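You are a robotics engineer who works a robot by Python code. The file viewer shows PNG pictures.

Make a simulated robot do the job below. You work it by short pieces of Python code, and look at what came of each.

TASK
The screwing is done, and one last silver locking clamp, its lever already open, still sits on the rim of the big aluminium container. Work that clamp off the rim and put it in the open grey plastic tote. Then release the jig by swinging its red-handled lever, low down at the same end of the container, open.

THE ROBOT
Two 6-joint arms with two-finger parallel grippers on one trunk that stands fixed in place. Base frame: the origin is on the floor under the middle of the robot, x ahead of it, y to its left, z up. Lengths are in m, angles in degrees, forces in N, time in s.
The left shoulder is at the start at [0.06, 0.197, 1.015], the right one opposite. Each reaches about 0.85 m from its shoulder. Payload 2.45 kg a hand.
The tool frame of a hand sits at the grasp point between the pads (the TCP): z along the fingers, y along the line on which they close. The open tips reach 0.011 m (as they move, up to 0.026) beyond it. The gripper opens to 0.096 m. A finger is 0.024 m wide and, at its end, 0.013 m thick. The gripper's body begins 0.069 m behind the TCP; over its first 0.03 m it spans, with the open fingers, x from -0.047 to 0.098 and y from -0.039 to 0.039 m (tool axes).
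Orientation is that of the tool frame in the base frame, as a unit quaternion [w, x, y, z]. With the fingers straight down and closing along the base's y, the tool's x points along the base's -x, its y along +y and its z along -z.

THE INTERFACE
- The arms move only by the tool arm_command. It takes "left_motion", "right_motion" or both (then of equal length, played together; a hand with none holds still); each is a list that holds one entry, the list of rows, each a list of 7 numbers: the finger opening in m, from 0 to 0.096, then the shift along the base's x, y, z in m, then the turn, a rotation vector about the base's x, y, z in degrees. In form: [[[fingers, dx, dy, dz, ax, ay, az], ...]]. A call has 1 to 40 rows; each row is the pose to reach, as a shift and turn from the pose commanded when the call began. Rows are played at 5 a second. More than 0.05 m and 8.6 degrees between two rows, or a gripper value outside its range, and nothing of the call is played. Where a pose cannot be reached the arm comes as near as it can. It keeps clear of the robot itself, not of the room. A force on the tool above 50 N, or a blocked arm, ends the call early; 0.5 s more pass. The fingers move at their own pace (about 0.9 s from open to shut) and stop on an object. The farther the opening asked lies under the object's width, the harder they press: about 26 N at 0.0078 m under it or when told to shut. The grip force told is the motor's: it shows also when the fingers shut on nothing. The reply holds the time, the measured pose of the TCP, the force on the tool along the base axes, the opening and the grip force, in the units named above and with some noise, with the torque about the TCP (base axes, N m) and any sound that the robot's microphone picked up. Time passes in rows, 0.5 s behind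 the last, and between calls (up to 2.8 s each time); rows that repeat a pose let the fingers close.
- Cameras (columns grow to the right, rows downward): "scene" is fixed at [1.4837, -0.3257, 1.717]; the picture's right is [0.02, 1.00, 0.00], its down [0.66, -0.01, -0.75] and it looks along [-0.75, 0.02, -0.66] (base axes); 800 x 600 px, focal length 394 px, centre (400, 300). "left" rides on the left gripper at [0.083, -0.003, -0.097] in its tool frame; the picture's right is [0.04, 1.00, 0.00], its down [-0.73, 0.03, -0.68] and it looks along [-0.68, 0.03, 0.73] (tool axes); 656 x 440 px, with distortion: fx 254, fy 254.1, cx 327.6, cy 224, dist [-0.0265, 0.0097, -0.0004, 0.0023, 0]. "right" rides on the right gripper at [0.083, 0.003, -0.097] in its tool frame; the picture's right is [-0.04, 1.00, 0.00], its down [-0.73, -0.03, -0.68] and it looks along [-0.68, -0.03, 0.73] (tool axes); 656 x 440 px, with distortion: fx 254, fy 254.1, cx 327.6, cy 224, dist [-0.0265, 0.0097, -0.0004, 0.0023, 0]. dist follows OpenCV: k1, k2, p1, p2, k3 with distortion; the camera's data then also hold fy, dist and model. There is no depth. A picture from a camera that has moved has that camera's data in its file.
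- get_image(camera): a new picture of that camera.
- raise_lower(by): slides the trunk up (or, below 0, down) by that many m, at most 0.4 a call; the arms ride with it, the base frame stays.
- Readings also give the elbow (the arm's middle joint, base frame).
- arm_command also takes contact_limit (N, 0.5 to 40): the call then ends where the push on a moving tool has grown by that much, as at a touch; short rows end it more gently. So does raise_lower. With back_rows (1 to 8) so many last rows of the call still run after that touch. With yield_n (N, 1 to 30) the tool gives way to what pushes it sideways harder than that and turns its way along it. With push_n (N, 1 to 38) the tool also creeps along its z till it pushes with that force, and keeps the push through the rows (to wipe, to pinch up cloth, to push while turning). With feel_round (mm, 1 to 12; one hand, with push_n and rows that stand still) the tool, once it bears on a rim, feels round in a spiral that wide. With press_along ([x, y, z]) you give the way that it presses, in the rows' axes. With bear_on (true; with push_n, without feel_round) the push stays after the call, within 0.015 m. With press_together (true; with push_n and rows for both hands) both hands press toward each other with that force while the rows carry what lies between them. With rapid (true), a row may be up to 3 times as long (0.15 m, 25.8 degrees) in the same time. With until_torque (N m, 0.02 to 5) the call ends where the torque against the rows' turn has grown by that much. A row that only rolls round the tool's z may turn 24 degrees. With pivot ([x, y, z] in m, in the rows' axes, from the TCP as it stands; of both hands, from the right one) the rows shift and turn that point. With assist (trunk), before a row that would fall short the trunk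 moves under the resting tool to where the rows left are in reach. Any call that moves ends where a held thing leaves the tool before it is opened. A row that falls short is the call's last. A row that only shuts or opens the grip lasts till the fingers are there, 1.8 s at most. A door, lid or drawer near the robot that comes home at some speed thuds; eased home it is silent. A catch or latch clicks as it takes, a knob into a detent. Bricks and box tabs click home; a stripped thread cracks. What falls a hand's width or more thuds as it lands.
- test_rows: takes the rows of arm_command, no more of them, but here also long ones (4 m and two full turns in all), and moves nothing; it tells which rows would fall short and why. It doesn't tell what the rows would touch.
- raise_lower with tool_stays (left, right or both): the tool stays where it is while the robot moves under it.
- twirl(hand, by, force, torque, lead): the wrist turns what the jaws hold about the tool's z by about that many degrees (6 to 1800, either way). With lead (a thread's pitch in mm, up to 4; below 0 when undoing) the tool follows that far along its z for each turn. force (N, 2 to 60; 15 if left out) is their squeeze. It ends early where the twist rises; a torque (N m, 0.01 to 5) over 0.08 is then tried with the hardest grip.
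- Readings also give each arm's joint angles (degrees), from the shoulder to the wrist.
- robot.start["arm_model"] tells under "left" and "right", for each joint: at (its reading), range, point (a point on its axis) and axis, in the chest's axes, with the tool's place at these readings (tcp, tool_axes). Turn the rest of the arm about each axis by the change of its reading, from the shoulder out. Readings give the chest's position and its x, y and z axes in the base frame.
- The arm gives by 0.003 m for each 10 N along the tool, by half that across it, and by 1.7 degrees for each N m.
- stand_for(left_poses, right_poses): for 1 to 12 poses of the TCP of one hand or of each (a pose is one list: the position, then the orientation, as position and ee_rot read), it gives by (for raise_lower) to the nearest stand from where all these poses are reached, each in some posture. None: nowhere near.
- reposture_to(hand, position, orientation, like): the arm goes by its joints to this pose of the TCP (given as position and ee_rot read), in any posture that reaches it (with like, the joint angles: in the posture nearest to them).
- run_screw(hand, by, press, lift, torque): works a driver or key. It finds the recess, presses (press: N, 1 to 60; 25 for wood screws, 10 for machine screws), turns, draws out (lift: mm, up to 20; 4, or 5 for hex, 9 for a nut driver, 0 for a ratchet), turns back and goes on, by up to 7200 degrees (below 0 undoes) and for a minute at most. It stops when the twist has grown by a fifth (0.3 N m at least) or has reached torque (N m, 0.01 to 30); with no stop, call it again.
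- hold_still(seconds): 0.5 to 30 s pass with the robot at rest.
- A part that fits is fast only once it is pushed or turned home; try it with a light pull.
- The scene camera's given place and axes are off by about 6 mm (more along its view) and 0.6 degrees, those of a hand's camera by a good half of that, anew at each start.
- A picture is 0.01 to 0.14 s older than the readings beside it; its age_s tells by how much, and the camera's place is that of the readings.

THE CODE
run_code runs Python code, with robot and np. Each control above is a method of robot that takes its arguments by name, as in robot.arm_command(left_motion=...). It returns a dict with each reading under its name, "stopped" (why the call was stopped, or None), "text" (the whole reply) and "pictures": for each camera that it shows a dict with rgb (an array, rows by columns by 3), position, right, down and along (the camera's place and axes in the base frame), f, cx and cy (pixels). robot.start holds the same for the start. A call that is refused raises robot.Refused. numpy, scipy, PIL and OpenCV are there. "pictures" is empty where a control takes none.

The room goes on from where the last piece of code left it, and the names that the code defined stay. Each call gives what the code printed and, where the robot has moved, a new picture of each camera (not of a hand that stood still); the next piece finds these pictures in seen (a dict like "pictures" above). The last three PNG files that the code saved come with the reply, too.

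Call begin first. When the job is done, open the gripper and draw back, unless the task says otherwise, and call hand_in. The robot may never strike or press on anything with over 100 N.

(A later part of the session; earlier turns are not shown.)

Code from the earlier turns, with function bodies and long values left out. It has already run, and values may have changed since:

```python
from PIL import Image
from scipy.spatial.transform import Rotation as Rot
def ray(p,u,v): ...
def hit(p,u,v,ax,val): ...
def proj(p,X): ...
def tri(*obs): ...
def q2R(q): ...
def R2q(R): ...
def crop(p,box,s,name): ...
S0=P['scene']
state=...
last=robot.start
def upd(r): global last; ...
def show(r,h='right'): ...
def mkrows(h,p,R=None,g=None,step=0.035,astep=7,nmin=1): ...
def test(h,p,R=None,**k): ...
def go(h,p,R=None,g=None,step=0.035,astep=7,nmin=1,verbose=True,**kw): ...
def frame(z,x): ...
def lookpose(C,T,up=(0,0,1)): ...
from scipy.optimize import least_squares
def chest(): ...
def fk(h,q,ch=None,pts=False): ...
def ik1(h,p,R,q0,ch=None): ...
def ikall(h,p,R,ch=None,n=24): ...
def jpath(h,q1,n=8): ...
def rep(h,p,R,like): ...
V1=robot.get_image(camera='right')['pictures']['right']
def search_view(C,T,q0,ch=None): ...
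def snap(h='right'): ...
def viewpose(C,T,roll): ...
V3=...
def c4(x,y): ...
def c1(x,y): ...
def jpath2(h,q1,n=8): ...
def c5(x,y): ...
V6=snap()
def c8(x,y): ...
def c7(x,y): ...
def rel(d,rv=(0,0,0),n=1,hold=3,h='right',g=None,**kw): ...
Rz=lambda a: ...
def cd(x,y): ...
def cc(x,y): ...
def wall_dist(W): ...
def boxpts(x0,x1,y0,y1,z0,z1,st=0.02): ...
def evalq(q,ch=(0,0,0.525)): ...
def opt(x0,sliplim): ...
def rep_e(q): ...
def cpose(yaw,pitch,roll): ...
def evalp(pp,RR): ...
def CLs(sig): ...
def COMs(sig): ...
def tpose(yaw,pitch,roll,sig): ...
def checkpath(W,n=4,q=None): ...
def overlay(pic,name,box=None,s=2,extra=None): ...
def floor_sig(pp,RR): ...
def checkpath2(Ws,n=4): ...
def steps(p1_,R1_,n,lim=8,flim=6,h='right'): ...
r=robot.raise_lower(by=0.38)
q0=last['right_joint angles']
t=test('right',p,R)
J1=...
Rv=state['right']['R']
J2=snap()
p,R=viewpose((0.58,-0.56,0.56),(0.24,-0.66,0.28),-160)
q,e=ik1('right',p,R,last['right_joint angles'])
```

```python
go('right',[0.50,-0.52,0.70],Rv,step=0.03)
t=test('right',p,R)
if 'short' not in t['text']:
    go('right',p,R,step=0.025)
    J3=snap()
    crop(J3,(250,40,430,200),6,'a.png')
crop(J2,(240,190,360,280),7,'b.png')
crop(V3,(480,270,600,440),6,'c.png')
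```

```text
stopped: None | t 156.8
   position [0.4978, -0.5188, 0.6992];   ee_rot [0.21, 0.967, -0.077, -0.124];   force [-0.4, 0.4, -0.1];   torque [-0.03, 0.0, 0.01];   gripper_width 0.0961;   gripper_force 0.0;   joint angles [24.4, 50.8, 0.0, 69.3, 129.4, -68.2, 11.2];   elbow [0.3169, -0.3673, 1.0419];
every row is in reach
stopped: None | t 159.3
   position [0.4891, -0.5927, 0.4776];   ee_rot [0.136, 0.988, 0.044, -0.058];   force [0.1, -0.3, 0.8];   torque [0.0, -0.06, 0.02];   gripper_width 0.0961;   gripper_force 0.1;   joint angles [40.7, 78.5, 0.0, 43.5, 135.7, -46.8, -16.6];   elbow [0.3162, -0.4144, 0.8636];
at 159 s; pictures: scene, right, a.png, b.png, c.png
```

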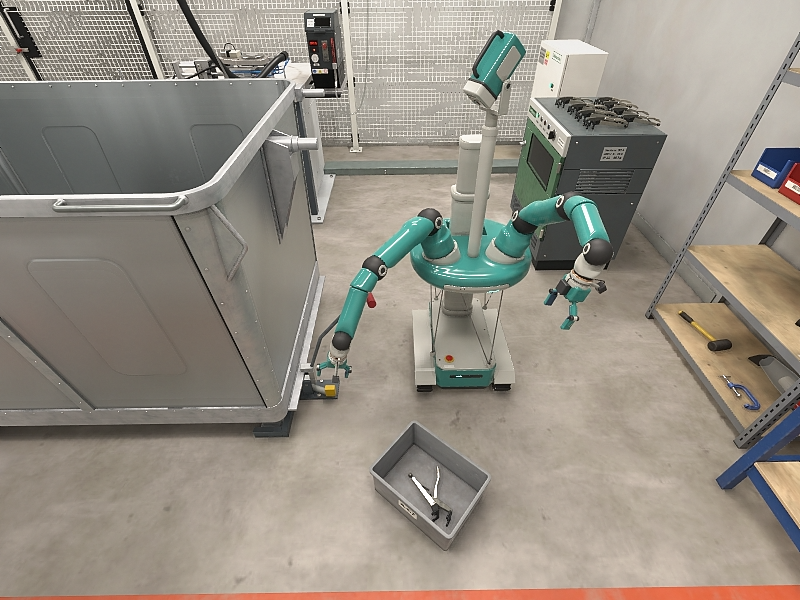

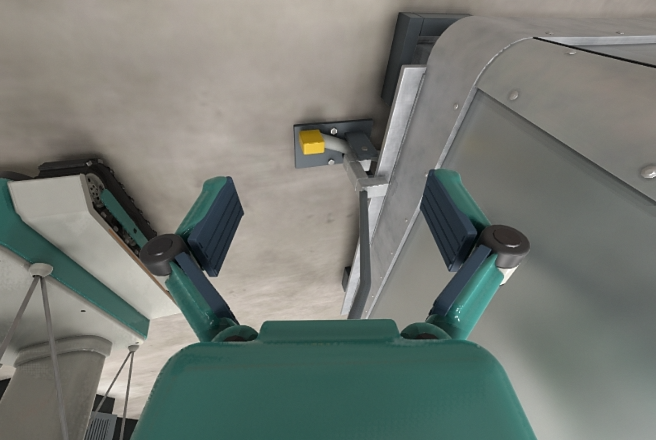

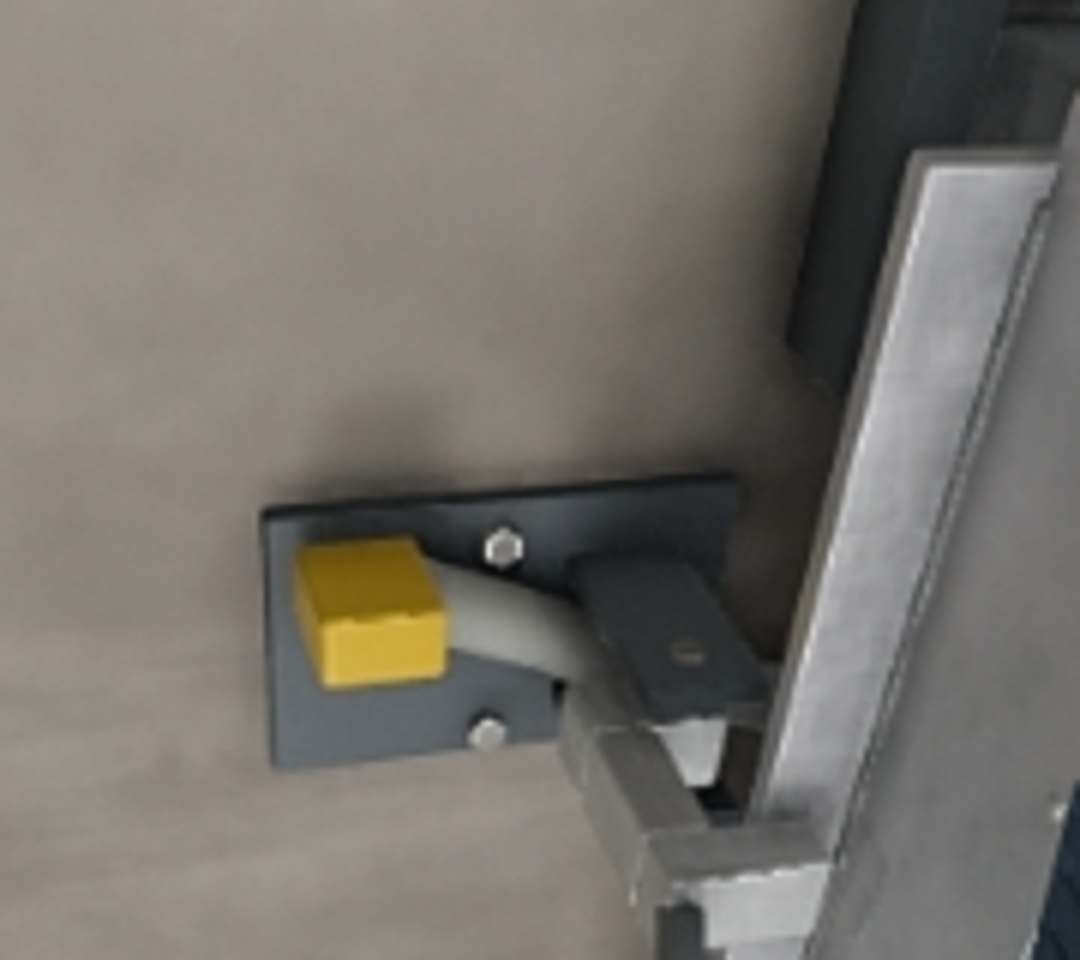

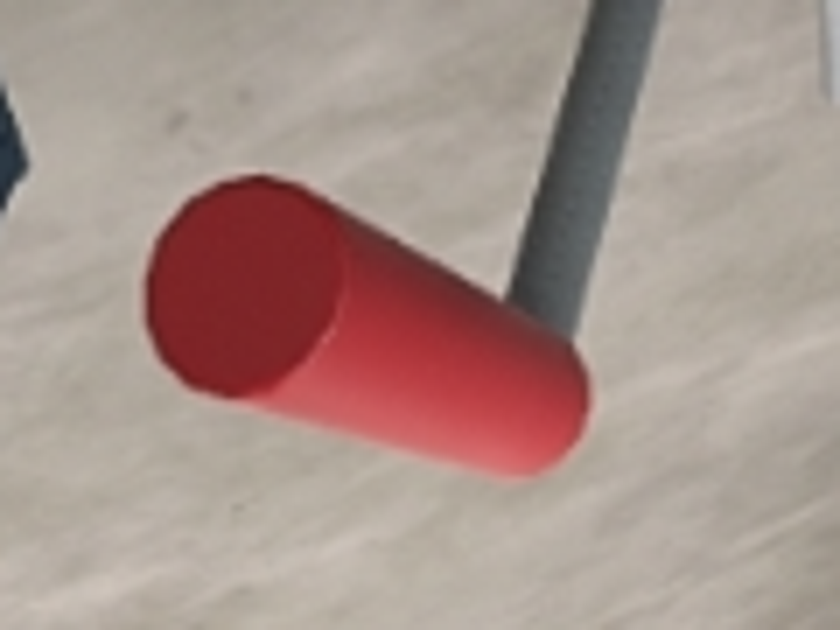

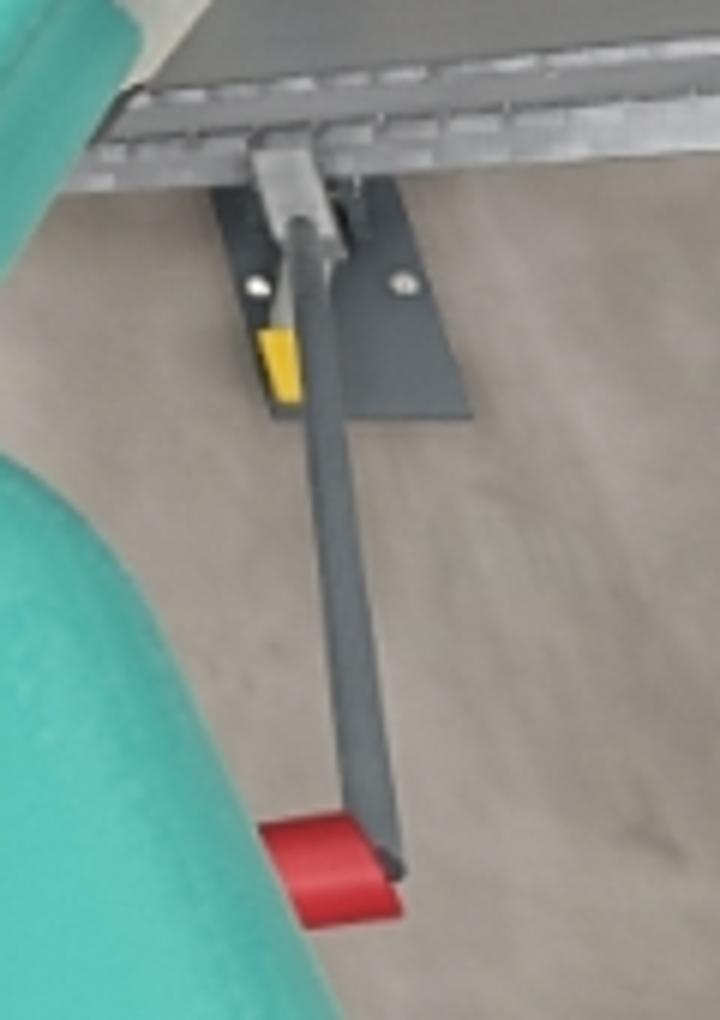

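```python
def j1(x,y): return (J1,260+(x+.5)/7-.5,10+(y+.5)/7-.5)
def j3(x,y): return (J3,250+(x+.5)/6-.5,40+(y+.5)/6-.5)
def j2(x,y): return (J2,240+(x+.5)/7-.5,190+(y+.5)/7-.5)
def v3(x,y): return (V3,480+(x+.5)/6-.5,270+(y+.5)/6-.5)
print('pin',tri(j1(566,328),j3(688,653)))
print('bolt front',tri(j1(360,277),j3(504,548),v3(258,287)))
print('bolt rear',tri(j1(399,503),j3(487,733),v3(404,284)))
print('plate corner',tri(j1(112,312),j3(262,517),v3(272,417)),tri(j1(200,603),j3(274,770),v3(472,415)))
print('yellow top outer front',tri(j1(200,395),j3(320,622)))
print('yellow bot outer front',tri(j1(157,340),j3(297,548)))
print('hook tip top',tri(j1(755,482),j3(830,862)))
print('rod base',tri(j1(622,565),j3(680,905),v3(298,222)))
print('bend',tri((J1,364,153),(J2,353,100),(J3,366,284)))
print('handle rear',tri(j2(535,400),v3(375,865)))
for x in (0.32,0.33,0.34,0.35): print('handle front',hit(*j2(245,287),0,x))
o1=ray(*j2(340,270))[1];o2=ray(*j2(143,300))[1];print('ang dia',np.arccos(o1@o2), np.arccos(ray(*j2(262,175))[1]@ray(*j2(232,398))[1]))
print('S0',tri(j2(245,287),(S0,372,304)))
```

```text
pin (array([ 0.2616, -0.8039,  0.0849]), [0.0006, 0.0006])
bolt front (array([ 0.256 , -0.759 , -0.0158]), [0.0041, 0.0011, 0.0035])
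bolt rear (array([ 0.164 , -0.7575, -0.0136]), [0.0046, 0.001, 0.0043])
plate corner (array([ 0.2706, -0.6606, -0.0315]), [0.0031, 0.0028, 0.0005]) (array([ 0.1484, -0.6615, -0.0265]), [0.0038, 0.0037, 0.0008])
yellow top outer front (array([ 0.2831, -0.662 ,  0.075 ]), [0.0013, 0.0013])
yellow bot outer front (array([ 0.2781, -0.6658,  0.0135]), [0.0015, 0.0015])
hook tip top (array([ 0.2448, -0.8197,  0.1946]), [0.0015, 0.0015])
rod base (array([ 0.2119, -0.7788,  0.1671]), [0.0049, 0.0033, 0.0019])
bend (array([ 0.2312, -0.6916,  0.3988]), [0.0016, 0.001, 0.0006])
handle rear (array([ 0.2322, -0.465 ,  0.6881]), [0.003, 0.003])
handle front [ 0.32   -0.4283  0.6895]
handle front [ 0.33   -0.4292  0.6966]
handle front [ 0.34   -0.4301  0.7037]
handle front [ 0.35   -0.431   0.7108]
ang dia 0.1078320201106608 0.1237930341822921
S0 (array([ 0.2749, -0.4185,  0.6499]), [0.0083, 0.0083])
at 159 s; pictures: none, as the robot has not moved
```

```python
tracks={
 'pin':[j1(566,328),j3(688,653)],
 'boltF':[j1(360,277),j3(504,548),v3(258,287),(J2,313,50.5)],
 'boltR':[j1(399,503),j3(487,733),v3(404,284)],
 'pc1':[j1(112,312),j3(262,517),v3(272,417),(J2,274.5,20.5),(S0,337.5,398)],
 'pc2':[j1(200,603),j3(274,770),v3(472,415),(J2,285,64),(S0,339.5,379.5)],
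 'yel_top':[j1(200,395),j3(320,622)],
 'yel_bot':[j1(157,340),j3(297,548)],
 'hook':[j1(755,482),j3(830,862)],
 'bend':[(J1,364,153),(J2,353,100),(J3,366,284),(S0,320,337.5)],
 'hrear':[j2(535,400),v3(375,865),(S0,366,290.5)],
 'hfront':[j2(245,287),(S0,372,304)],
 'rivet':[c8(612,503),c7(320,86),(V6,477,70),c4(516,654),c5(477,662)],
 'lrivet':[c8(512,597),c7(215,178),(V6,459.5,88),c4(460,697),c5(378,683)],
 'jawtip':[c4(400,345),c5(562,338),c1(268,204)],
 'pad':[c4(668,540),c1(406,492),c8(822,215)],
 'knob':[(S0,308,167),(V1,301.5,300.5),c7(400,1050)],
}
def adj(p,x):
    B=np.stack([p['right'],p['down'],p['along']],1);q=dict(p)
    B2=B@Rot.from_rotvec(np.radians(x[:3])).as_matrix()
    q['position']=p['position']+B@(x[3:6]*1e-3);q['right'],q['down'],q['along']=B2.T;return q
names=list(tracks);X0=np.array([tri(*tracks[n])[0] for n in names])
def resid(v):
    X=v[12:].reshape(-1,3);out=[]
    for n,P_ in zip(names,X):
        for p_,u,w in tracks[n]:
            pp=adj(p_,v[6:12] if p_ is S0 else v[:6]);out+=list((proj(pp,P_)[0]-[u,w])/0.8)
        if n in('pc1','pc2'): out.append((P_[2]-0.008)/0.004)
    out+=list(v[:3]/0.5)+list(v[3:6]/3.5)+list(v[6:9]/0.6)+list(v[9:12]/7)
    return np.array(out)
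sol=least_squares(resid,np.r_[np.zeros(12),X0.ravel()],loss='soft_l1',x_scale=np.r_[[1]*12,[0.003]*X0.size])
print(sol.x[:12],np.sqrt(np.mean(sol.fun**2)))
for n,P_ in zip(names,sol.x[12:].reshape(-1,3)): print(n,P_)
camR=sol.x[:6];camS=sol.x[6:12]
```

```text
[ 0.1029 -0.1445  0.2141 -3.0592 10.3827  4.1083 -0.0068 -0.7078  0.2898
  0.1339 -4.7243  0.8207] 3.7891569682218447
pin [ 0.2618 -0.7916  0.1029]
boltF [ 0.264  -0.7445  0.0209]
boltR [ 0.1758 -0.7433  0.0192]
pc1 [ 0.2814 -0.6491  0.0092]
pc2 [ 0.1625 -0.6496  0.0084]
yel_top [ 0.2794 -0.655   0.0861]
yel_bot [ 0.2744 -0.6589  0.0249]
hook [ 0.2434 -0.8079  0.2075]
bend [ 0.2234 -0.6855  0.4025]
hrear [ 0.2416 -0.4584  0.6995]
hfront [ 0.3644 -0.4259  0.7301]
rivet [ 0.3423 -0.7436  1.2673]
lrivet [ 0.3411 -0.7271  1.2854]
jawtip [ 0.3454 -0.8068  1.3086]
pad [ 0.3228 -0.7824  1.2313]
knob [ 0.3542 -0.5798  1.2588]
at 159 s; pictures: none, as the robot has not moved
```

```python
HG=np.array([0.25,-0.795,0.105])
def arcpose(p0,R0_,ang,frac=0.5):
    Rx=Rot.from_rotvec([-np.radians(ang),0,0]);Rx2=Rot.from_rotvec([-np.radians(ang*frac),0,0])
    return HG+Rx.apply(p0-HG),Rx2*R0_
ph=np.array([0.29,-0.45,0.69])
for cz in (0.91,1.05):
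  for tilt,side in ((20,0),(20,15),(35,10)):
    z=np.array([-np.sin(np.radians(tilt)),-np.sin(np.radians(side)),-np.cos(np.radians(tilt))])
    R_=frame(z,(1,0,0));q=last['right_joint angles']
    print(cz,tilt,side)
    for ang in (0,10,20,28):
        pp,RR=arcpose(ph,R_,ang);q,e=ik1('right',pp,RR,q,(0,0,cz));pts=fk('right',q,(0,0,cz),pts=True)[2]
        print('   ',ang,pp.round(3),q.round(0),round(e,4),'wr',pts[5].round(2),'el',pts[3].round(2))
go('right',[0.50,-0.52,0.70],Rv,step=0.03)
go('right',[0.42,-0.45,0.80],frame((-0.34,-0.26,-0.94),(1,0,0)),step=0.025)
J4=snap()
```

```text
0.91 20 0
    0 [ 0.29 -0.45  0.69] [ 38.  28.   0. 114. 142. -49.  -6.] 0.0 wr [ 0.37 -0.45  0.9 ] el [ 0.21 -0.4   1.13]
    10 [ 0.29  -0.354  0.621] [ 27.  39.   0. 126. 123. -37.  30.] 0.0 wr [ 0.37 -0.34  0.83] el [ 0.27 -0.38  1.1 ]
    20 [ 0.29  -0.271  0.537] [ 17.  59.   0. 125. 103. -34.  67.] 0.0 wr [ 0.37 -0.23  0.74] el [ 0.35 -0.33  1.01]
    28 [ 0.29  -0.216  0.46 ] [ 10.  77.   0. 115.  98. -36.  82.] 0.0 wr [ 0.37 -0.17  0.66] el [ 0.39 -0.27  0.93]
0.91 20 15
    0 [ 0.29 -0.45  0.69] [ 32.  28.   0. 123. 120. -48.  23.] 0.0 wr [ 0.36 -0.39  0.89] el [ 0.22 -0.39  1.14]
    10 [ 0.29  -0.354  0.621] [ 20.  43.   0. 130. 105. -45.  60.] 0.0 wr [ 0.36 -0.28  0.82] el [ 0.3  -0.35  1.09]
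    20 [ 0.29  -0.271  0.537] [  9.  65.   0. 124.  99. -46.  84.] 0.0 wr [ 0.36 -0.18  0.73] el [ 0.37 -0.28  0.99]
    28 [ 0.29  -0.216  0.46 ] [  3.  83.   0. 110. 101. -48.  91.] 0.0 wr [ 0.36 -0.11  0.64] el [ 0.4  -0.21  0.91]
0.91 35 10
    0 [ 0.29 -0.45  0.69] [ 31.  36.   0. 109. 132. -64.  12.] 0.0 wr [ 0.42 -0.41  0.87] el [ 0.25 -0.39  1.11]
    10 [ 0.29  -0.354  0.621] [ 21.  49.   0. 117. 127. -57.  38.] 0.0 wr [ 0.42 -0.3   0.8 ] el [ 0.32 -0.36  1.06]
    20 [ 0.29  -0.271  0.537] [ 12.  68.   0. 111. 124. -53.  57.] 0.0 wr [ 0.42 -0.2   0.71] el [ 0.38 -0.29  0.98]
    28 [ 0.29  -0.216  0.46 ] [  7.  85.   0.  98. 125. -53.  64.] 0.0 wr [ 0.42 -0.14  0.62] el [ 0.39 -0.23  0.89]
1.05 20 0
    0 [ 0.29 -0.45  0.69] [ 43.  49.   0. 108. 128. -37.   6.] 0.0 wr [ 0.37 -0.45  0.9 ] el [ 0.26 -0.44  1.17]
    10 [ 0.29  -0.354  0.621] [ 34.  63.   0. 113. 103. -32.  47.] 0.0 wr [ 0.37 -0.34  0.83] el [ 0.32 -0.4   1.1 ]
    20 [ 0.29  -0.271  0.537] [ 25.  82.   0. 105.  91. -35.  71.] 0.0 wr [ 0.37 -0.23  0.74] el [ 0.37 -0.33  1.01]
    28 [ 0.29  -0.216  0.46 ] [ 19.  99.   0.  88.  95. -38.  75.] 0.0 wr [ 0.37 -0.17  0.66] el [ 0.37 -0.26  0.93]
1.05 20 15
    0 [ 0.29 -0.45  0.69] [ 38.  51.   0. 115. 100. -40.  42.] 0.0 wr [ 0.36 -0.39  0.89] el [ 0.28 -0.42  1.17]
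    10 [ 0.29  -0.354  0.621] [ 28.  68.   0. 116.  88. -44.  73.] 0.0 wr [ 0.36 -0.28  0.82] el [ 0.35 -0.37  1.09]
    20 [ 0.29  -0.271  0.537] [ 18.  88.   0. 102.  89. -48.  86.] 0.0 wr [ 0.36 -0.18  0.73] el [ 0.38 -0.28  0.99]
    28 [ 0.29  -0.216  0.46 ] [ 11. 106.   0.  82.  97. -51.  84.] 0.0 wr [ 0.36 -0.11  0.64] el [ 0.37 -0.21  0.91]
1.05 35 10
    0 [ 0.29 -0.45  0.69] [ 37.  57.   0. 100. 123. -55.  21.] 0.0 wr [ 0.42 -0.41  0.87] el [ 0.3  -0.42  1.13]
    10 [ 0.29  -0.354  0.621] [ 27.  71.   0. 101. 117. -52.  44.] 0.0 wr [ 0.42 -0.3   0.8 ] el [ 0.35 -0.36  1.07]
    20 [ 0.29  -0.271  0.537] [ 19.  90.   0.  88. 117. -53.  56.] 0.0 wr [ 0.42 -0.2   0.71] el [ 0.38 -0.29  0.98]
    28 [ 0.29  -0.216  0.46 ] [ 14. 109.   0.  66. 123. -58.  56.] 0.0 wr [ 0.42 -0.14  0.62] el [ 0.36 -0.22  0.89]
stopped: None | t 161.5
   position [0.4999, -0.5215, 0.7019];   ee_rot [0.212, 0.967, -0.075, -0.122];   force [0.3, -0.1, 0.7];   torque [0.02, -0.01, -0.01];   gripper_width 0.0961;   gripper_force 0.2;   joint angles [24.5, 51.0, 0.0, 68.9, 129.1, -68.0, 11.0];   elbow [0.3148, -0.3696, 1.0387];
stopped: None | t 163.1
   position [0.4214, -0.4467, 0.7983];   ee_rot [0.132, 0.977, -0.024, -0.166];   force [-0.5, -0.6, -0.4];   torque [0.02, 0.02, 0.01];   gripper_width 0.0961;   gripper_force 0.1;   joint angles [18.9, 29.7, 0.0, 91.7, 139.2, -73.4, 4.8];   elbow [0.2462, -0.3495, 1.1393];
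at 163 s; pictures: scene, right
```

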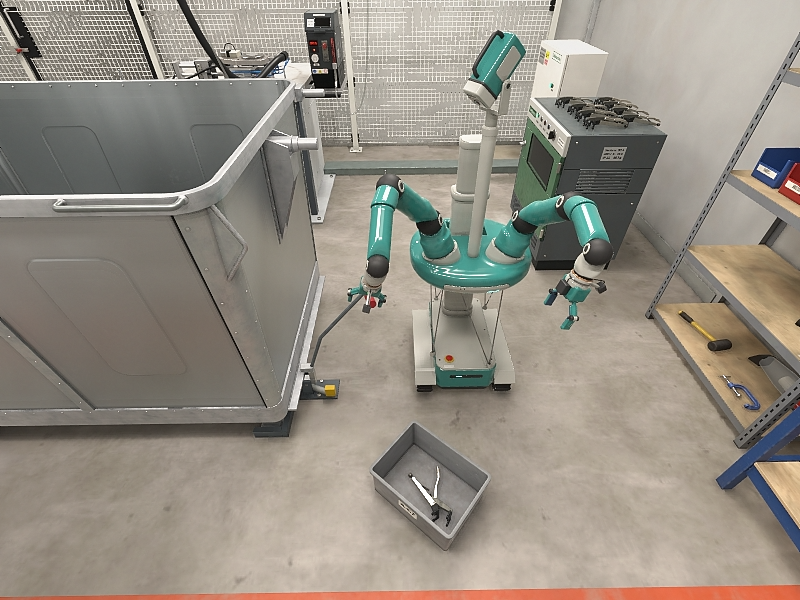

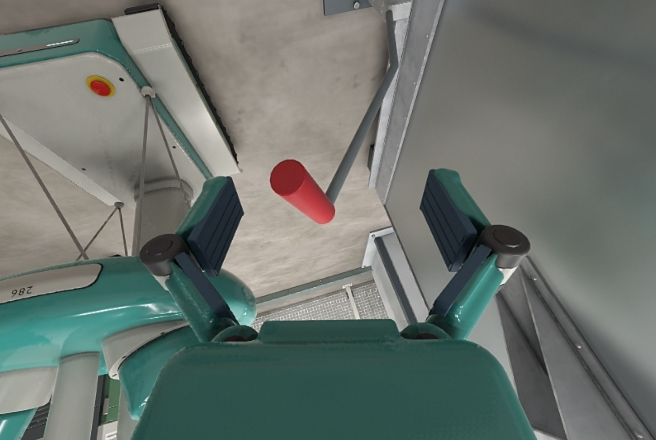

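```python
Rv=state['right']['R']
go('right',[0.40,-0.36,0.79],Rv,step=0.025);robot.hold_still(seconds=0.5)
J5=snap()
go('right',[0.36,-0.44,0.81],Rv,step=0.025);robot.hold_still(seconds=0.5)
J6=snap()
crop(J4,(240,120,380,240),7,'a.png')
crop(J5,(300,60,460,220),6,'b.png')
crop(J6,(240,50,380,200),6,'c.png')
```

```text
stopped: None | t 164.3
   position [0.3977, -0.3604, 0.7869];   ee_rot [0.133, 0.977, -0.025, -0.167];   force [0.5, 0.6, 0.1];   torque [0.0, 0.01, 0.01];   gripper_width 0.0961;   gripper_force 0.1;   joint angles [10.1, 27.1, 0.0, 105.5, 140.3, -69.5, 18.2];   elbow [0.2426, -0.3256, 1.1597];
stopped: None | t 166.0
   position [0.3607, -0.4422, 0.8143];   ee_rot [0.13, 0.977, -0.021, -0.166];   force [0.1, -0.6, 0.1];   torque [0.01, -0.04, -0.02];   gripper_width 0.0961;   gripper_force 0.1;   joint angles [20.8, 19.5, 0.0, 105.7, 138.0, -69.4, 5.8];   elbow [0.1924, -0.3512, 1.1765];
at 166 s; pictures: scene, right, a.png, b.png, c.png
```

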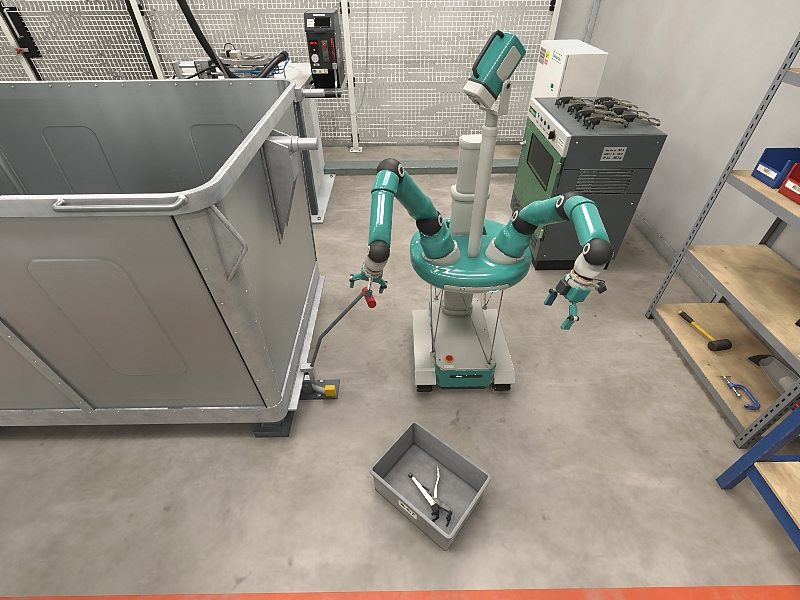

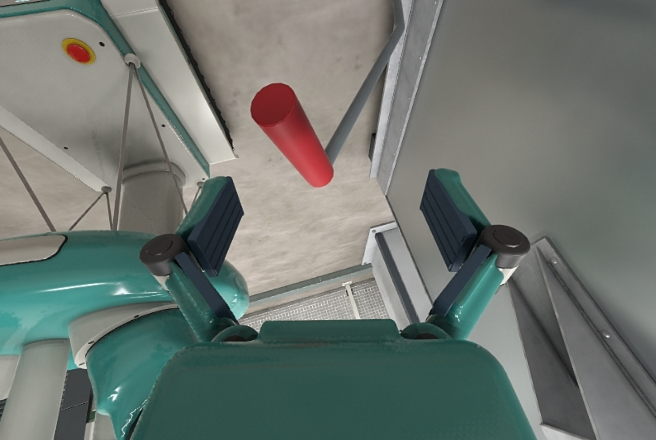

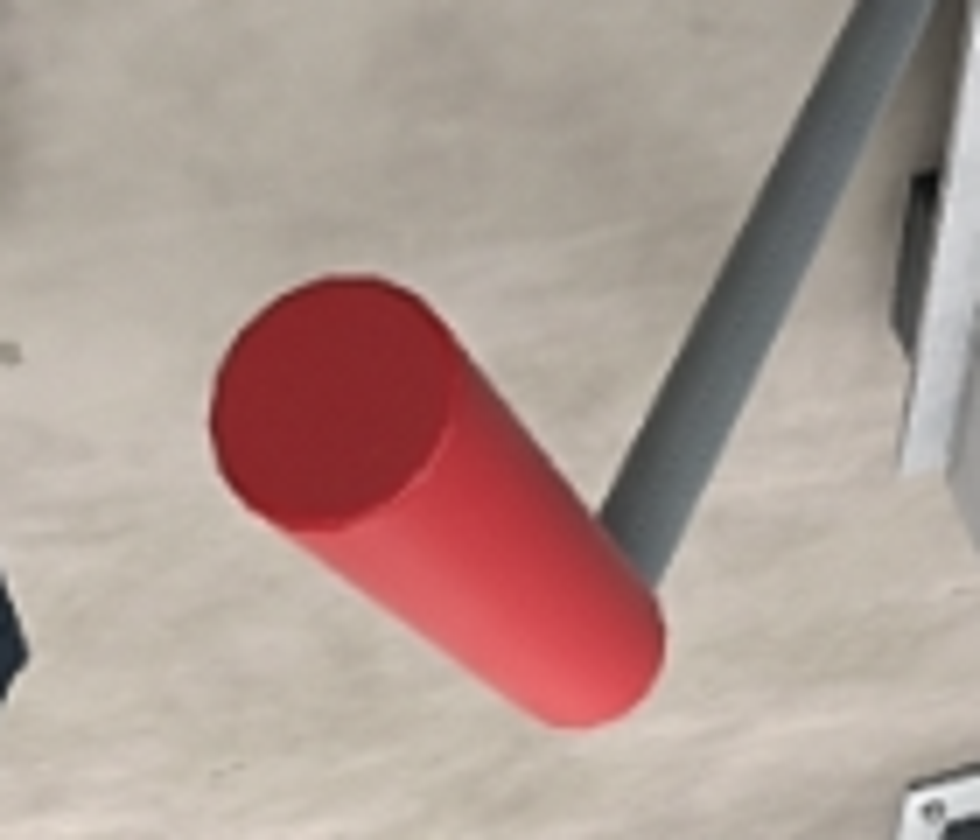

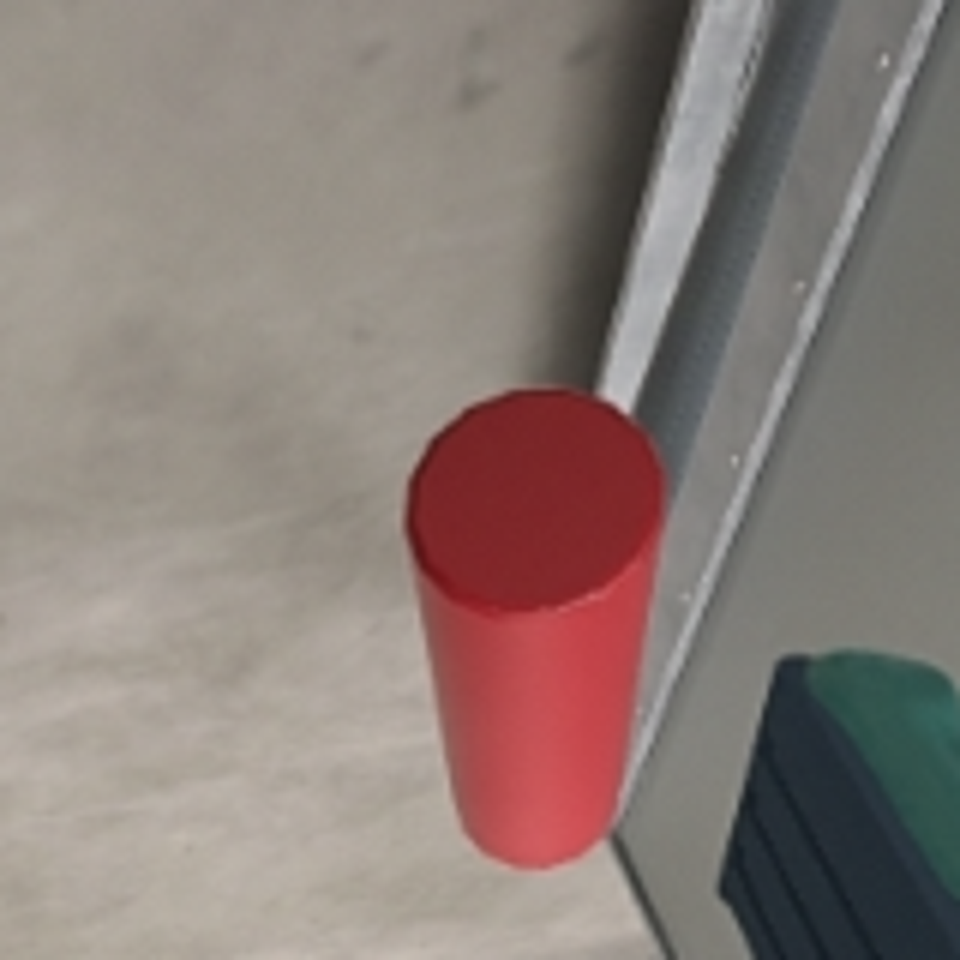

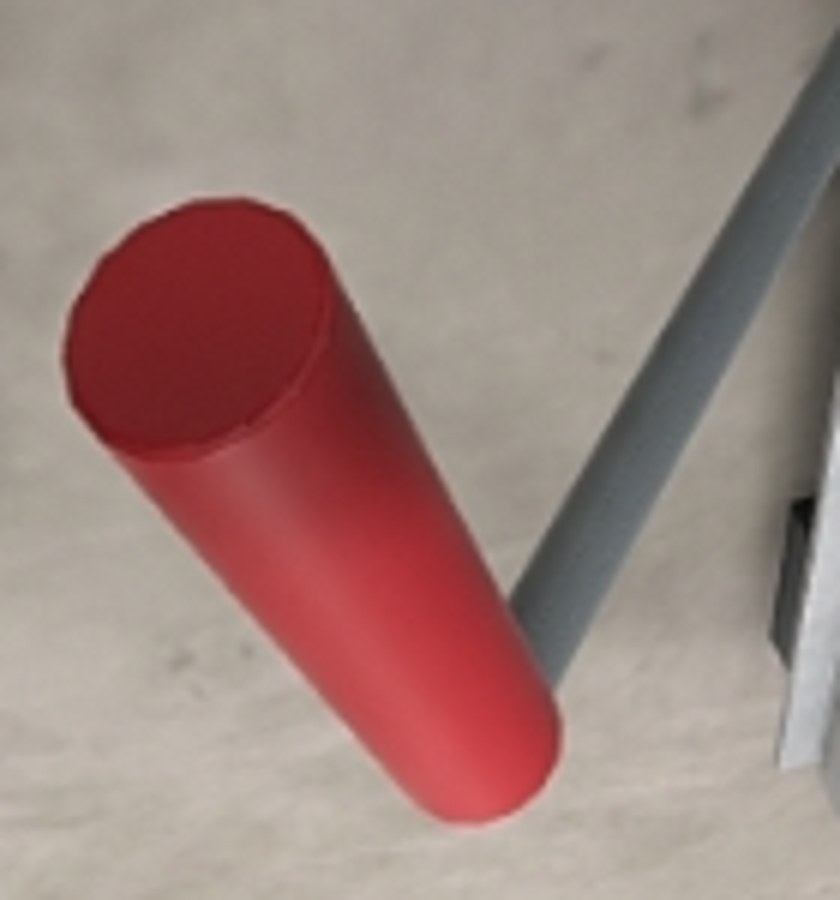

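```python
def j4(x,y): return (J4,240+(x+.5)/7-.5,120+(y+.5)/7-.5)
def j5(x,y): return (J5,300+(x+.5)/6-.5,60+(y+.5)/6-.5)
def j6(x,y): return (J6,240+(x+.5)/6-.5,50+(y+.5)/6-.5)
F_,e=tri(j2(245,287),j4(335,402),j5(536,500),j6(198,329));print('front',F_,e)
B_,e=tri(j2(520,398),j4(582,640),j5(537,790),j6(478,738));print('rear',B_,e)
print(B_-F_,np.linalg.norm(B_-F_))
a1=ray(*j5(405,510))[1];a2=ray(*j5(668,495))[1];print('dia',np.arccos(a1@a2)*np.linalg.norm(F_-J5['position']))
```

```text
front [ 0.3579 -0.4308  0.7155] [0.0012, 0.0017, 0.0004, 0.0005]
rear [ 0.2416 -0.4634  0.6892] [0.0019, 0.0021, 0.0004, 0.0003]
[-0.1163 -0.0326 -0.0263] 0.12365541657655112
dia 0.03407265326347538
at 166 s; pictures: none, as the robot has not moved
```

```python
hd=(F_-B_)/np.linalg.norm(F_-B_);ph=(F_+B_)/2
yv=np.array([0,-np.cos(np.radians(12)),np.sin(np.radians(12))]);yv-=hd*(yv@hd);yv/=np.linalg.norm(yv)
zp=np.cross(hd,yv)
zt=np.cos(np.radians(30))*zp-np.sin(np.radians(30))*hd
Rh=frame(zt,hd);print(Rh.as_matrix())
pT=ph-0.003*zt
q=last['right_joint angles']
for ang in (0,10,20,28):
    pp,RR=arcpose(pT,Rh,ang,1.0);q,e=ik1('right',pp,RR,q,(0,0,0.97));pts=fk('right',q,(0,0,0.97),pts=True)[2]
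    print('   ',ang,pp.round(3),q.round(0),round(e,4),'wr',pts[5].round(2),'el',pts[3].round(2))
r=robot.raise_lower(by=0.06);upd(r)
go('right',pT-0.10*zt,Rh,step=0.02,astep=5)
go('right',pT,Rh,step=0.01,contact_limit=5)
```

```text
[[ 0.9493  0.206  -0.2375]
 [ 0.1284 -0.9435 -0.3054]
 [-0.287   0.2594 -0.9221]]
    0 [ 0.3   -0.446  0.705] [ 33.  34.   0. 125. 103. -41.  29.] 0.0 wr [ 0.35 -0.38  0.91] el [ 0.24 -0.4   1.17]
    10 [ 0.3   -0.347  0.635] [ 18.  54.   0. 130.  87. -50.  71.] 0.0 wr [ 0.35 -0.25  0.82] el [ 0.34 -0.34  1.1 ]
    20 [ 0.3   -0.262  0.55 ] [  4.  80.   0. 115.  92. -57.  87.] 0.0 wr [ 0.35 -0.13  0.72] el [ 0.39 -0.23  0.98]
    28 [ 0.3   -0.205  0.471] [ -4. 100.   0.  93. 103. -64.  85.] 0.0 wr [ 0.35 -0.05  0.62] el [ 0.38 -0.15  0.89]
stopped: None | t 169.2
   position [0.3258, -0.4168, 0.7964];   ee_rot [0.147, 0.976, 0.083, -0.136];   force [0.5, -0.3, 0.3];   torque [0.02, -0.01, -0.04];   gripper_width 0.0961;   gripper_force 0.1;   joint angles [22.3, 21.2, 0.0, 124.9, 122.6, -50.6, 15.1];   elbow [0.2022, -0.3541, 1.2295];
stopped: None | t 173.6
   position [0.2998, -0.4429, 0.7046];   ee_rot [0.144, 0.977, 0.085, -0.133];   force [0.4, 0.4, 0.5];   torque [-0.01, -0.03, 0.03];   gripper_width 0.0961;   gripper_force 0.0;   joint angles [33.1, 33.0, 0.0, 126.4, 102.9, -40.4, 29.3];   elbow [0.2361, -0.3983, 1.1728];
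at 174 s; pictures: scene, right, left
```

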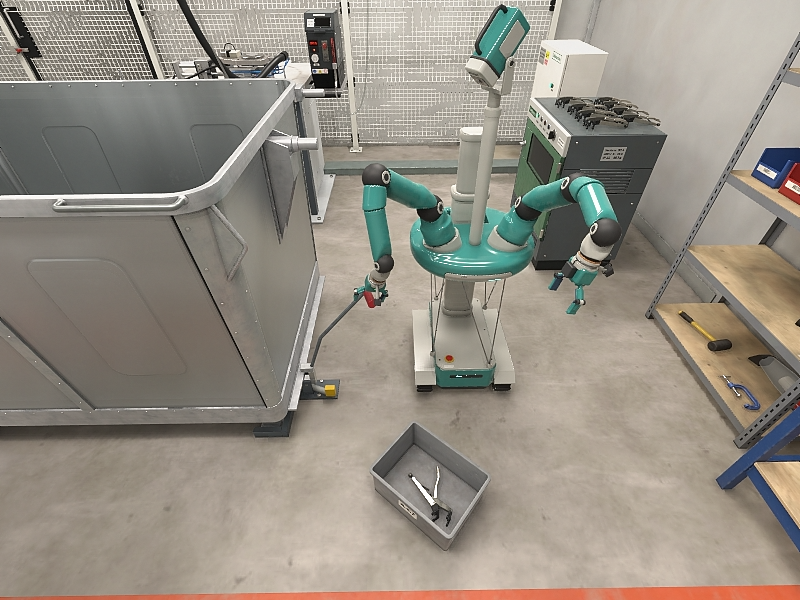

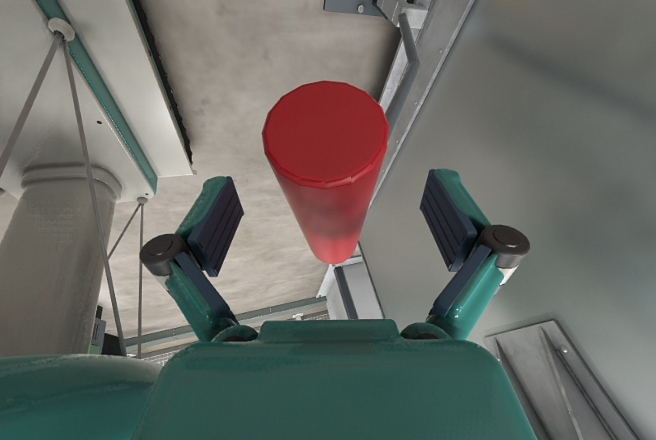

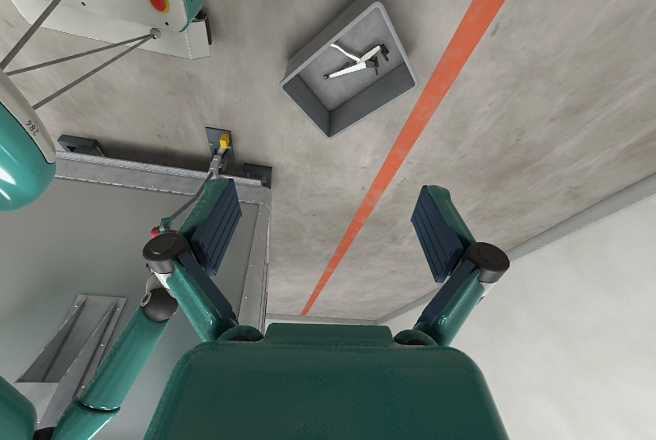

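```python
r=rel((0,0,0),hold=6,g=0.0)
pstart=state['right']['p'].copy();Sb=robot.get_image(camera='scene')['pictures']['scene']
def polar(p):
    v=p-HG;rr=np.hypot(v[1],v[2]);return rr,np.degrees(np.arctan2(v[1],v[2])),np.array([0,v[1],v[2]])/rr,np.array([0,v[2],-v[1]])/rr
Fm=np.array(r['right_mean force'])
def swing(dang,lim=25,n=4):
    global Fm
    p0=state['right']['p'];rr,a,er,et=polar(p0)
    corr=(Fm@er)*er*0.0002+np.array([Fm[0]*0.00015,0,0])
    corr=np.clip(corr,-0.003,0.003)
    d=HG+Rot.from_rotvec([-np.radians(dang),0,0]).apply(p0-HG)-p0+corr
    r=rel(d,(-dang,0,0),n=n,hold=2,contact_limit=lim)
    Fm=np.array(r.get('right_mean force',r['right_force']))
    rr,a,er,et=polar(state['right']['p']);print('     r %.4f ang %.2f  Ft %.1f Fr %.1f Fx %.1f'%(rr,a,Fm@et,Fm@er,Fm[0]))
    return r
print(polar(pstart)[:2])
for i in range(4):
    r=swing(0.5,lim=20)
    if r['stopped'] or np.linalg.norm(Fm)>25: break
crop(robot.get_image(camera='scene')['pictures']['scene'],(270,270,420,420),6,'a.png')
```

```text
None p [0.2994, -0.4428, 0.7041] F [-0.93, 0.5, 0.02] T [0.02, 0.06, 0.03] w 0.033 []
(np.float64(0.6949573008466059), np.float64(30.45049645400108))
None p [0.2996, -0.4413, 0.7048] F [-2.47, -4.96, 0.81] T [0.2, 0.03, 0.02] w 0.033 []
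     r 0.6963 ang 30.53  Ft -4.7 Fr -1.8 Fx -2.5
None p [0.2988, -0.4372, 0.7013] F [-1.07, -7.75, 7.64] T [0.09, 0.08, 0.0] w 0.033 []
     r 0.6954 ang 30.97  Ft -10.6 Fr 2.6 Fx -1.1
None p [0.2998, -0.4337, 0.6987] F [-1.07, -10.18, 8.26] T [0.14, 0.19, -0.05] w 0.033 []
     r 0.6950 ang 31.32  Ft -13.0 Fr 1.8 Fx -1.1
None p [0.2993, -0.428, 0.6966] F [-3.37, -10.39, 5.34] T [0.08, 0.05, 0.06] w 0.033 []
     r 0.6962 ang 31.81  Ft -11.6 Fr -0.9 Fx -3.4
at 182 s; pictures: scene, right, a.png
```

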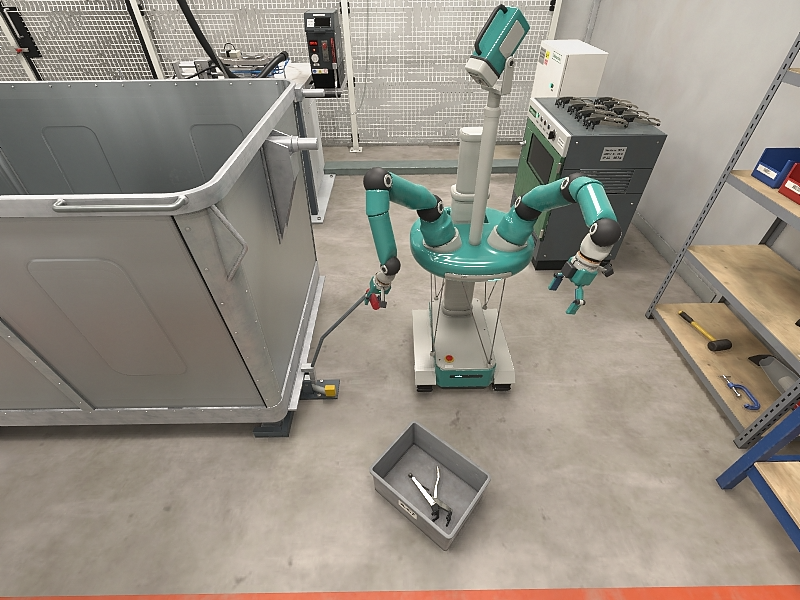

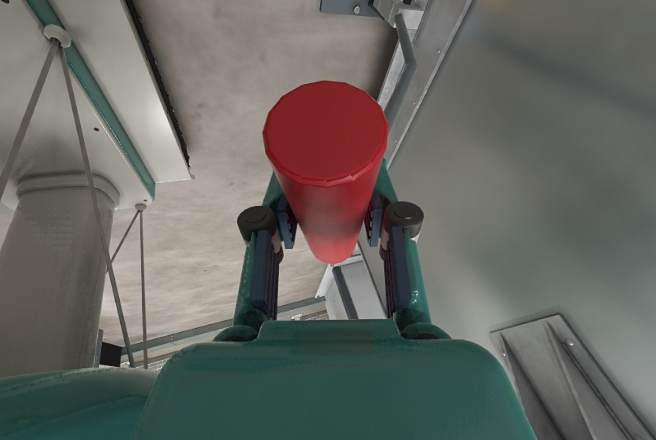

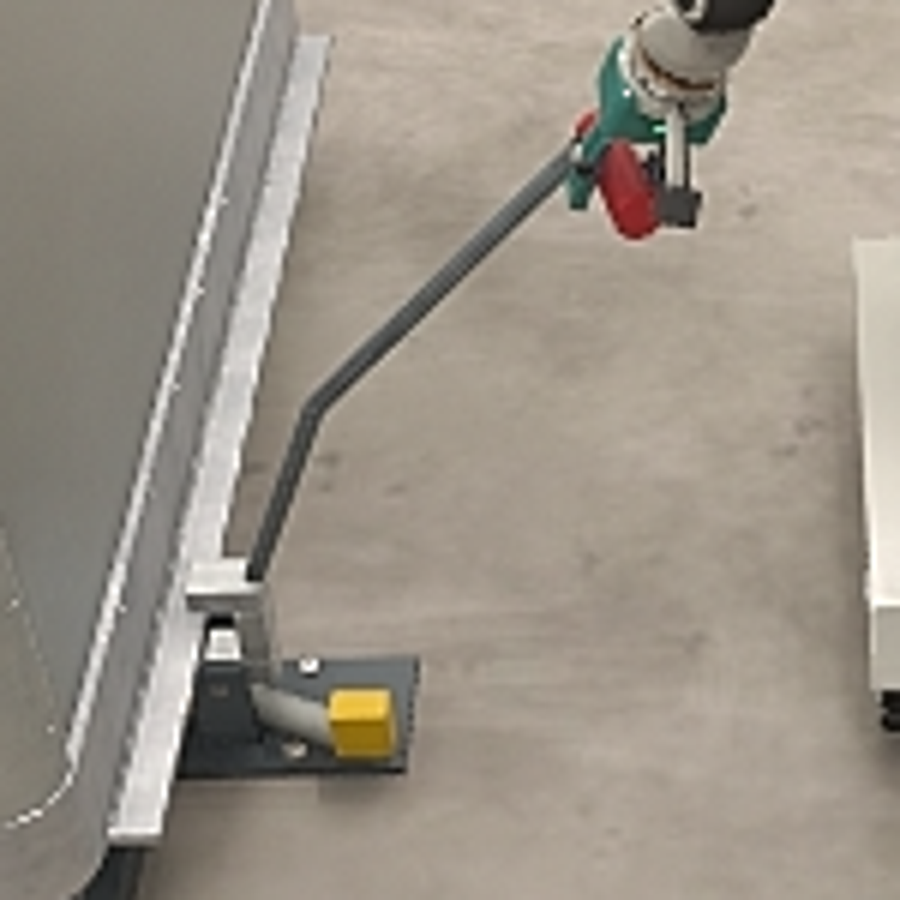

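```python
for i in range(10):
    r=swing(1.0,lim=15)
    if r['stopped'] or np.linalg.norm(Fm)>28: break
crop(robot.get_image(camera='scene')['pictures']['scene'],(280,270,450,420),6,'a.png')
```

```text
None p [0.2987, -0.4187, 0.6898] F [-1.42, -10.14, 3.08] T [-0.11, 0.05, 0.04] w 0.033 []
     r 0.6954 ang 32.76  Ft -10.2 Fr -2.9 Fx -1.4
None p [0.2983, -0.4064, 0.6812] F [1.41, -6.15, 3.15] T [-0.26, -0.14, -0.07] w 0.033 []
     r 0.6950 ang 34.00  Ft -6.9 Fr -0.8 Fx 1.4
None p [0.2981, -0.3936, 0.6747] F [2.01, -2.95, 4.49] T [-0.21, 0.01, -0.06] w 0.033 []
     r 0.6969 ang 35.17  Ft -5.0 Fr 2.0 Fx 2.0
None p [0.2983, -0.3848, 0.6669] F [-0.23, -1.49, 2.58] T [-0.14, 0.03, 0.04] w 0.033 []
     r 0.6957 ang 36.13  Ft -2.7 Fr 1.2 Fx -0.2
None p [0.2974, -0.3747, 0.6595] F [0.26, -2.3, 0.39] T [-0.29, -0.14, -0.1] w 0.033 []
     r 0.6958 ang 37.16  Ft -2.1 Fr -1.1 Fx 0.3
None p [0.2991, -0.3658, 0.6515] F [1.01, -3.0, 0.01] T [-0.18, 0.03, 0.01] w 0.033 []
     r 0.6949 ang 38.14  Ft -2.4 Fr -1.8 Fx 1.0
None p [0.2996, -0.3553, 0.6451] F [-1.65, -0.92, 1.57] T [-0.08, 0.08, -0.01] w 0.033 []
     r 0.6965 ang 39.15  Ft -1.7 Fr 0.6 Fx -1.6
None p [0.2974, -0.3454, 0.6359] F [1.14, 1.68, 4.18] T [-0.2, 0.0, 0.01] w 0.033 []
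     r 0.6957 ang 40.26  Ft -1.4 Fr 4.3 Fx 1.1
None p [0.2987, -0.3358, 0.6293] F [1.75, -2.51, -0.65] T [-0.19, -0.02, 0.05] w 0.033 []
     r 0.6970 ang 41.21  Ft -1.5 Fr -2.1 Fx 1.8
None p [0.2989, -0.3261, 0.6212] F [1.58, -1.53, 0.82] T [-0.17, 0.02, 0.07] w 0.033 []
     r 0.6974 ang 42.25  Ft -1.7 Fr -0.4 Fx 1.6
at 196 s; pictures: scene, right, a.png
```

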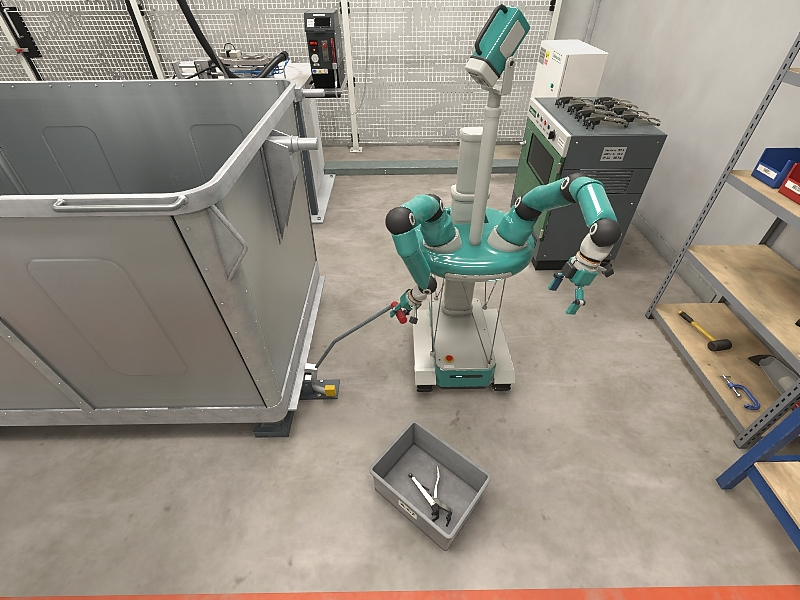

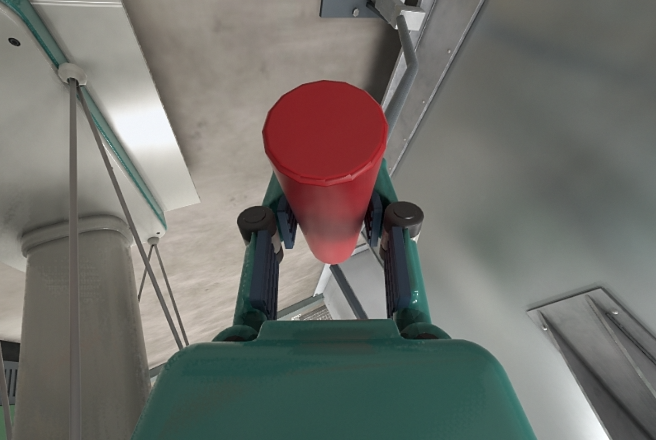

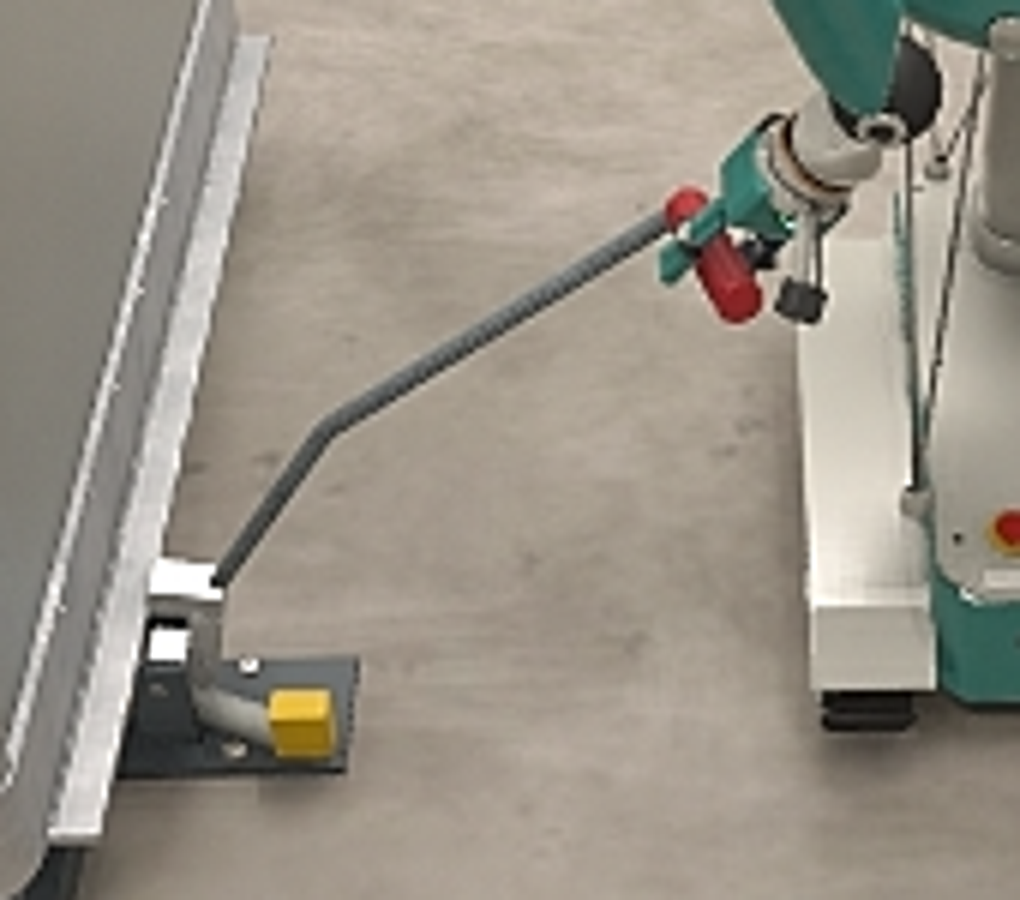

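```python
for i in range(10):
    r=swing(1.0,lim=10)
    rr,a,er,et=polar(state['right']['p'])
    if r['stopped'] or Fm@et<-8 or np.linalg.norm(Fm)>15: break
print(r['right_joint angles'])
crop(robot.get_image(camera='scene')['pictures']['scene'],(280,270,480,420),5,'a.png')
```

```text
None p [0.2992, -0.3186, 0.6133] F [2.8, -1.42, 0.43] T [0.08, -0.01, -0.04] w 0.033 []
     r 0.6967 ang 43.14  Ft -1.3 Fr -0.7 Fx 2.8
None p [0.299, -0.3085, 0.6045] F [-1.89, -1.47, 0.78] T [0.05, -0.06, -0.02] w 0.033 []
     r 0.6973 ang 44.24  Ft -1.6 Fr -0.5 Fx -1.9
None p [0.2992, -0.3001, 0.5953] F [-2.26, 0.6, 2.05] T [-0.23, 0.02, 0.06] w 0.033 []
     r 0.6966 ang 45.27  Ft -1.0 Fr 1.9 Fx -2.3
None p [0.2984, -0.2921, 0.587] F [0.75, -1.79, 0.64] T [-0.11, -0.05, -0.03] w 0.033 []
     r 0.6966 ang 46.22  Ft -1.7 Fr -0.8 Fx 0.8
None p [0.2991, -0.2827, 0.5785] F [1.26, 0.39, 1.98] T [0.09, -0.09, -0.01] w 0.033 []
     r 0.6976 ang 47.25  Ft -1.2 Fr 1.6 Fx 1.3
None p [0.2989, -0.2748, 0.5685] F [-1.64, -0.06, 1.42] T [0.01, -0.01, 0.03] w 0.033 []
     r 0.6967 ang 48.30  Ft -1.1 Fr 0.9 Fx -1.6
None p [0.2983, -0.2684, 0.561] F [-1.9, 1.59, 2.77] T [0.19, -0.02, -0.03] w 0.033 []
     r 0.6966 ang 49.11  Ft -1.1 Fr 3.0 Fx -1.9
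None p [0.2996, -0.2592, 0.552] F [1.54, -0.65, 0.49] T [-0.17, -0.17, 0.0] w 0.033 []
     r 0.6978 ang 50.16  Ft -0.8 Fr -0.2 Fx 1.5
None p [0.2988, -0.2517, 0.5419] F [-1.57, 0.1, 0.51] T [-0.22, -0.02, 0.07] w 0.033 []
     r 0.6972 ang 51.20  Ft -0.3 Fr 0.4 Fx -1.6
None p [0.2986, -0.243, 0.5327] F [3.49, -2.54, 0.15] T [0.17, 0.04, -0.04] w 0.033 []
     r 0.6983 ang 52.23  Ft -1.7 Fr -1.9 Fx 3.5
[1.2, 84.3, 0.0, 112.1, 94.7, -58.2, 89.0]
at 210 s; pictures: scene, right, a.png
```

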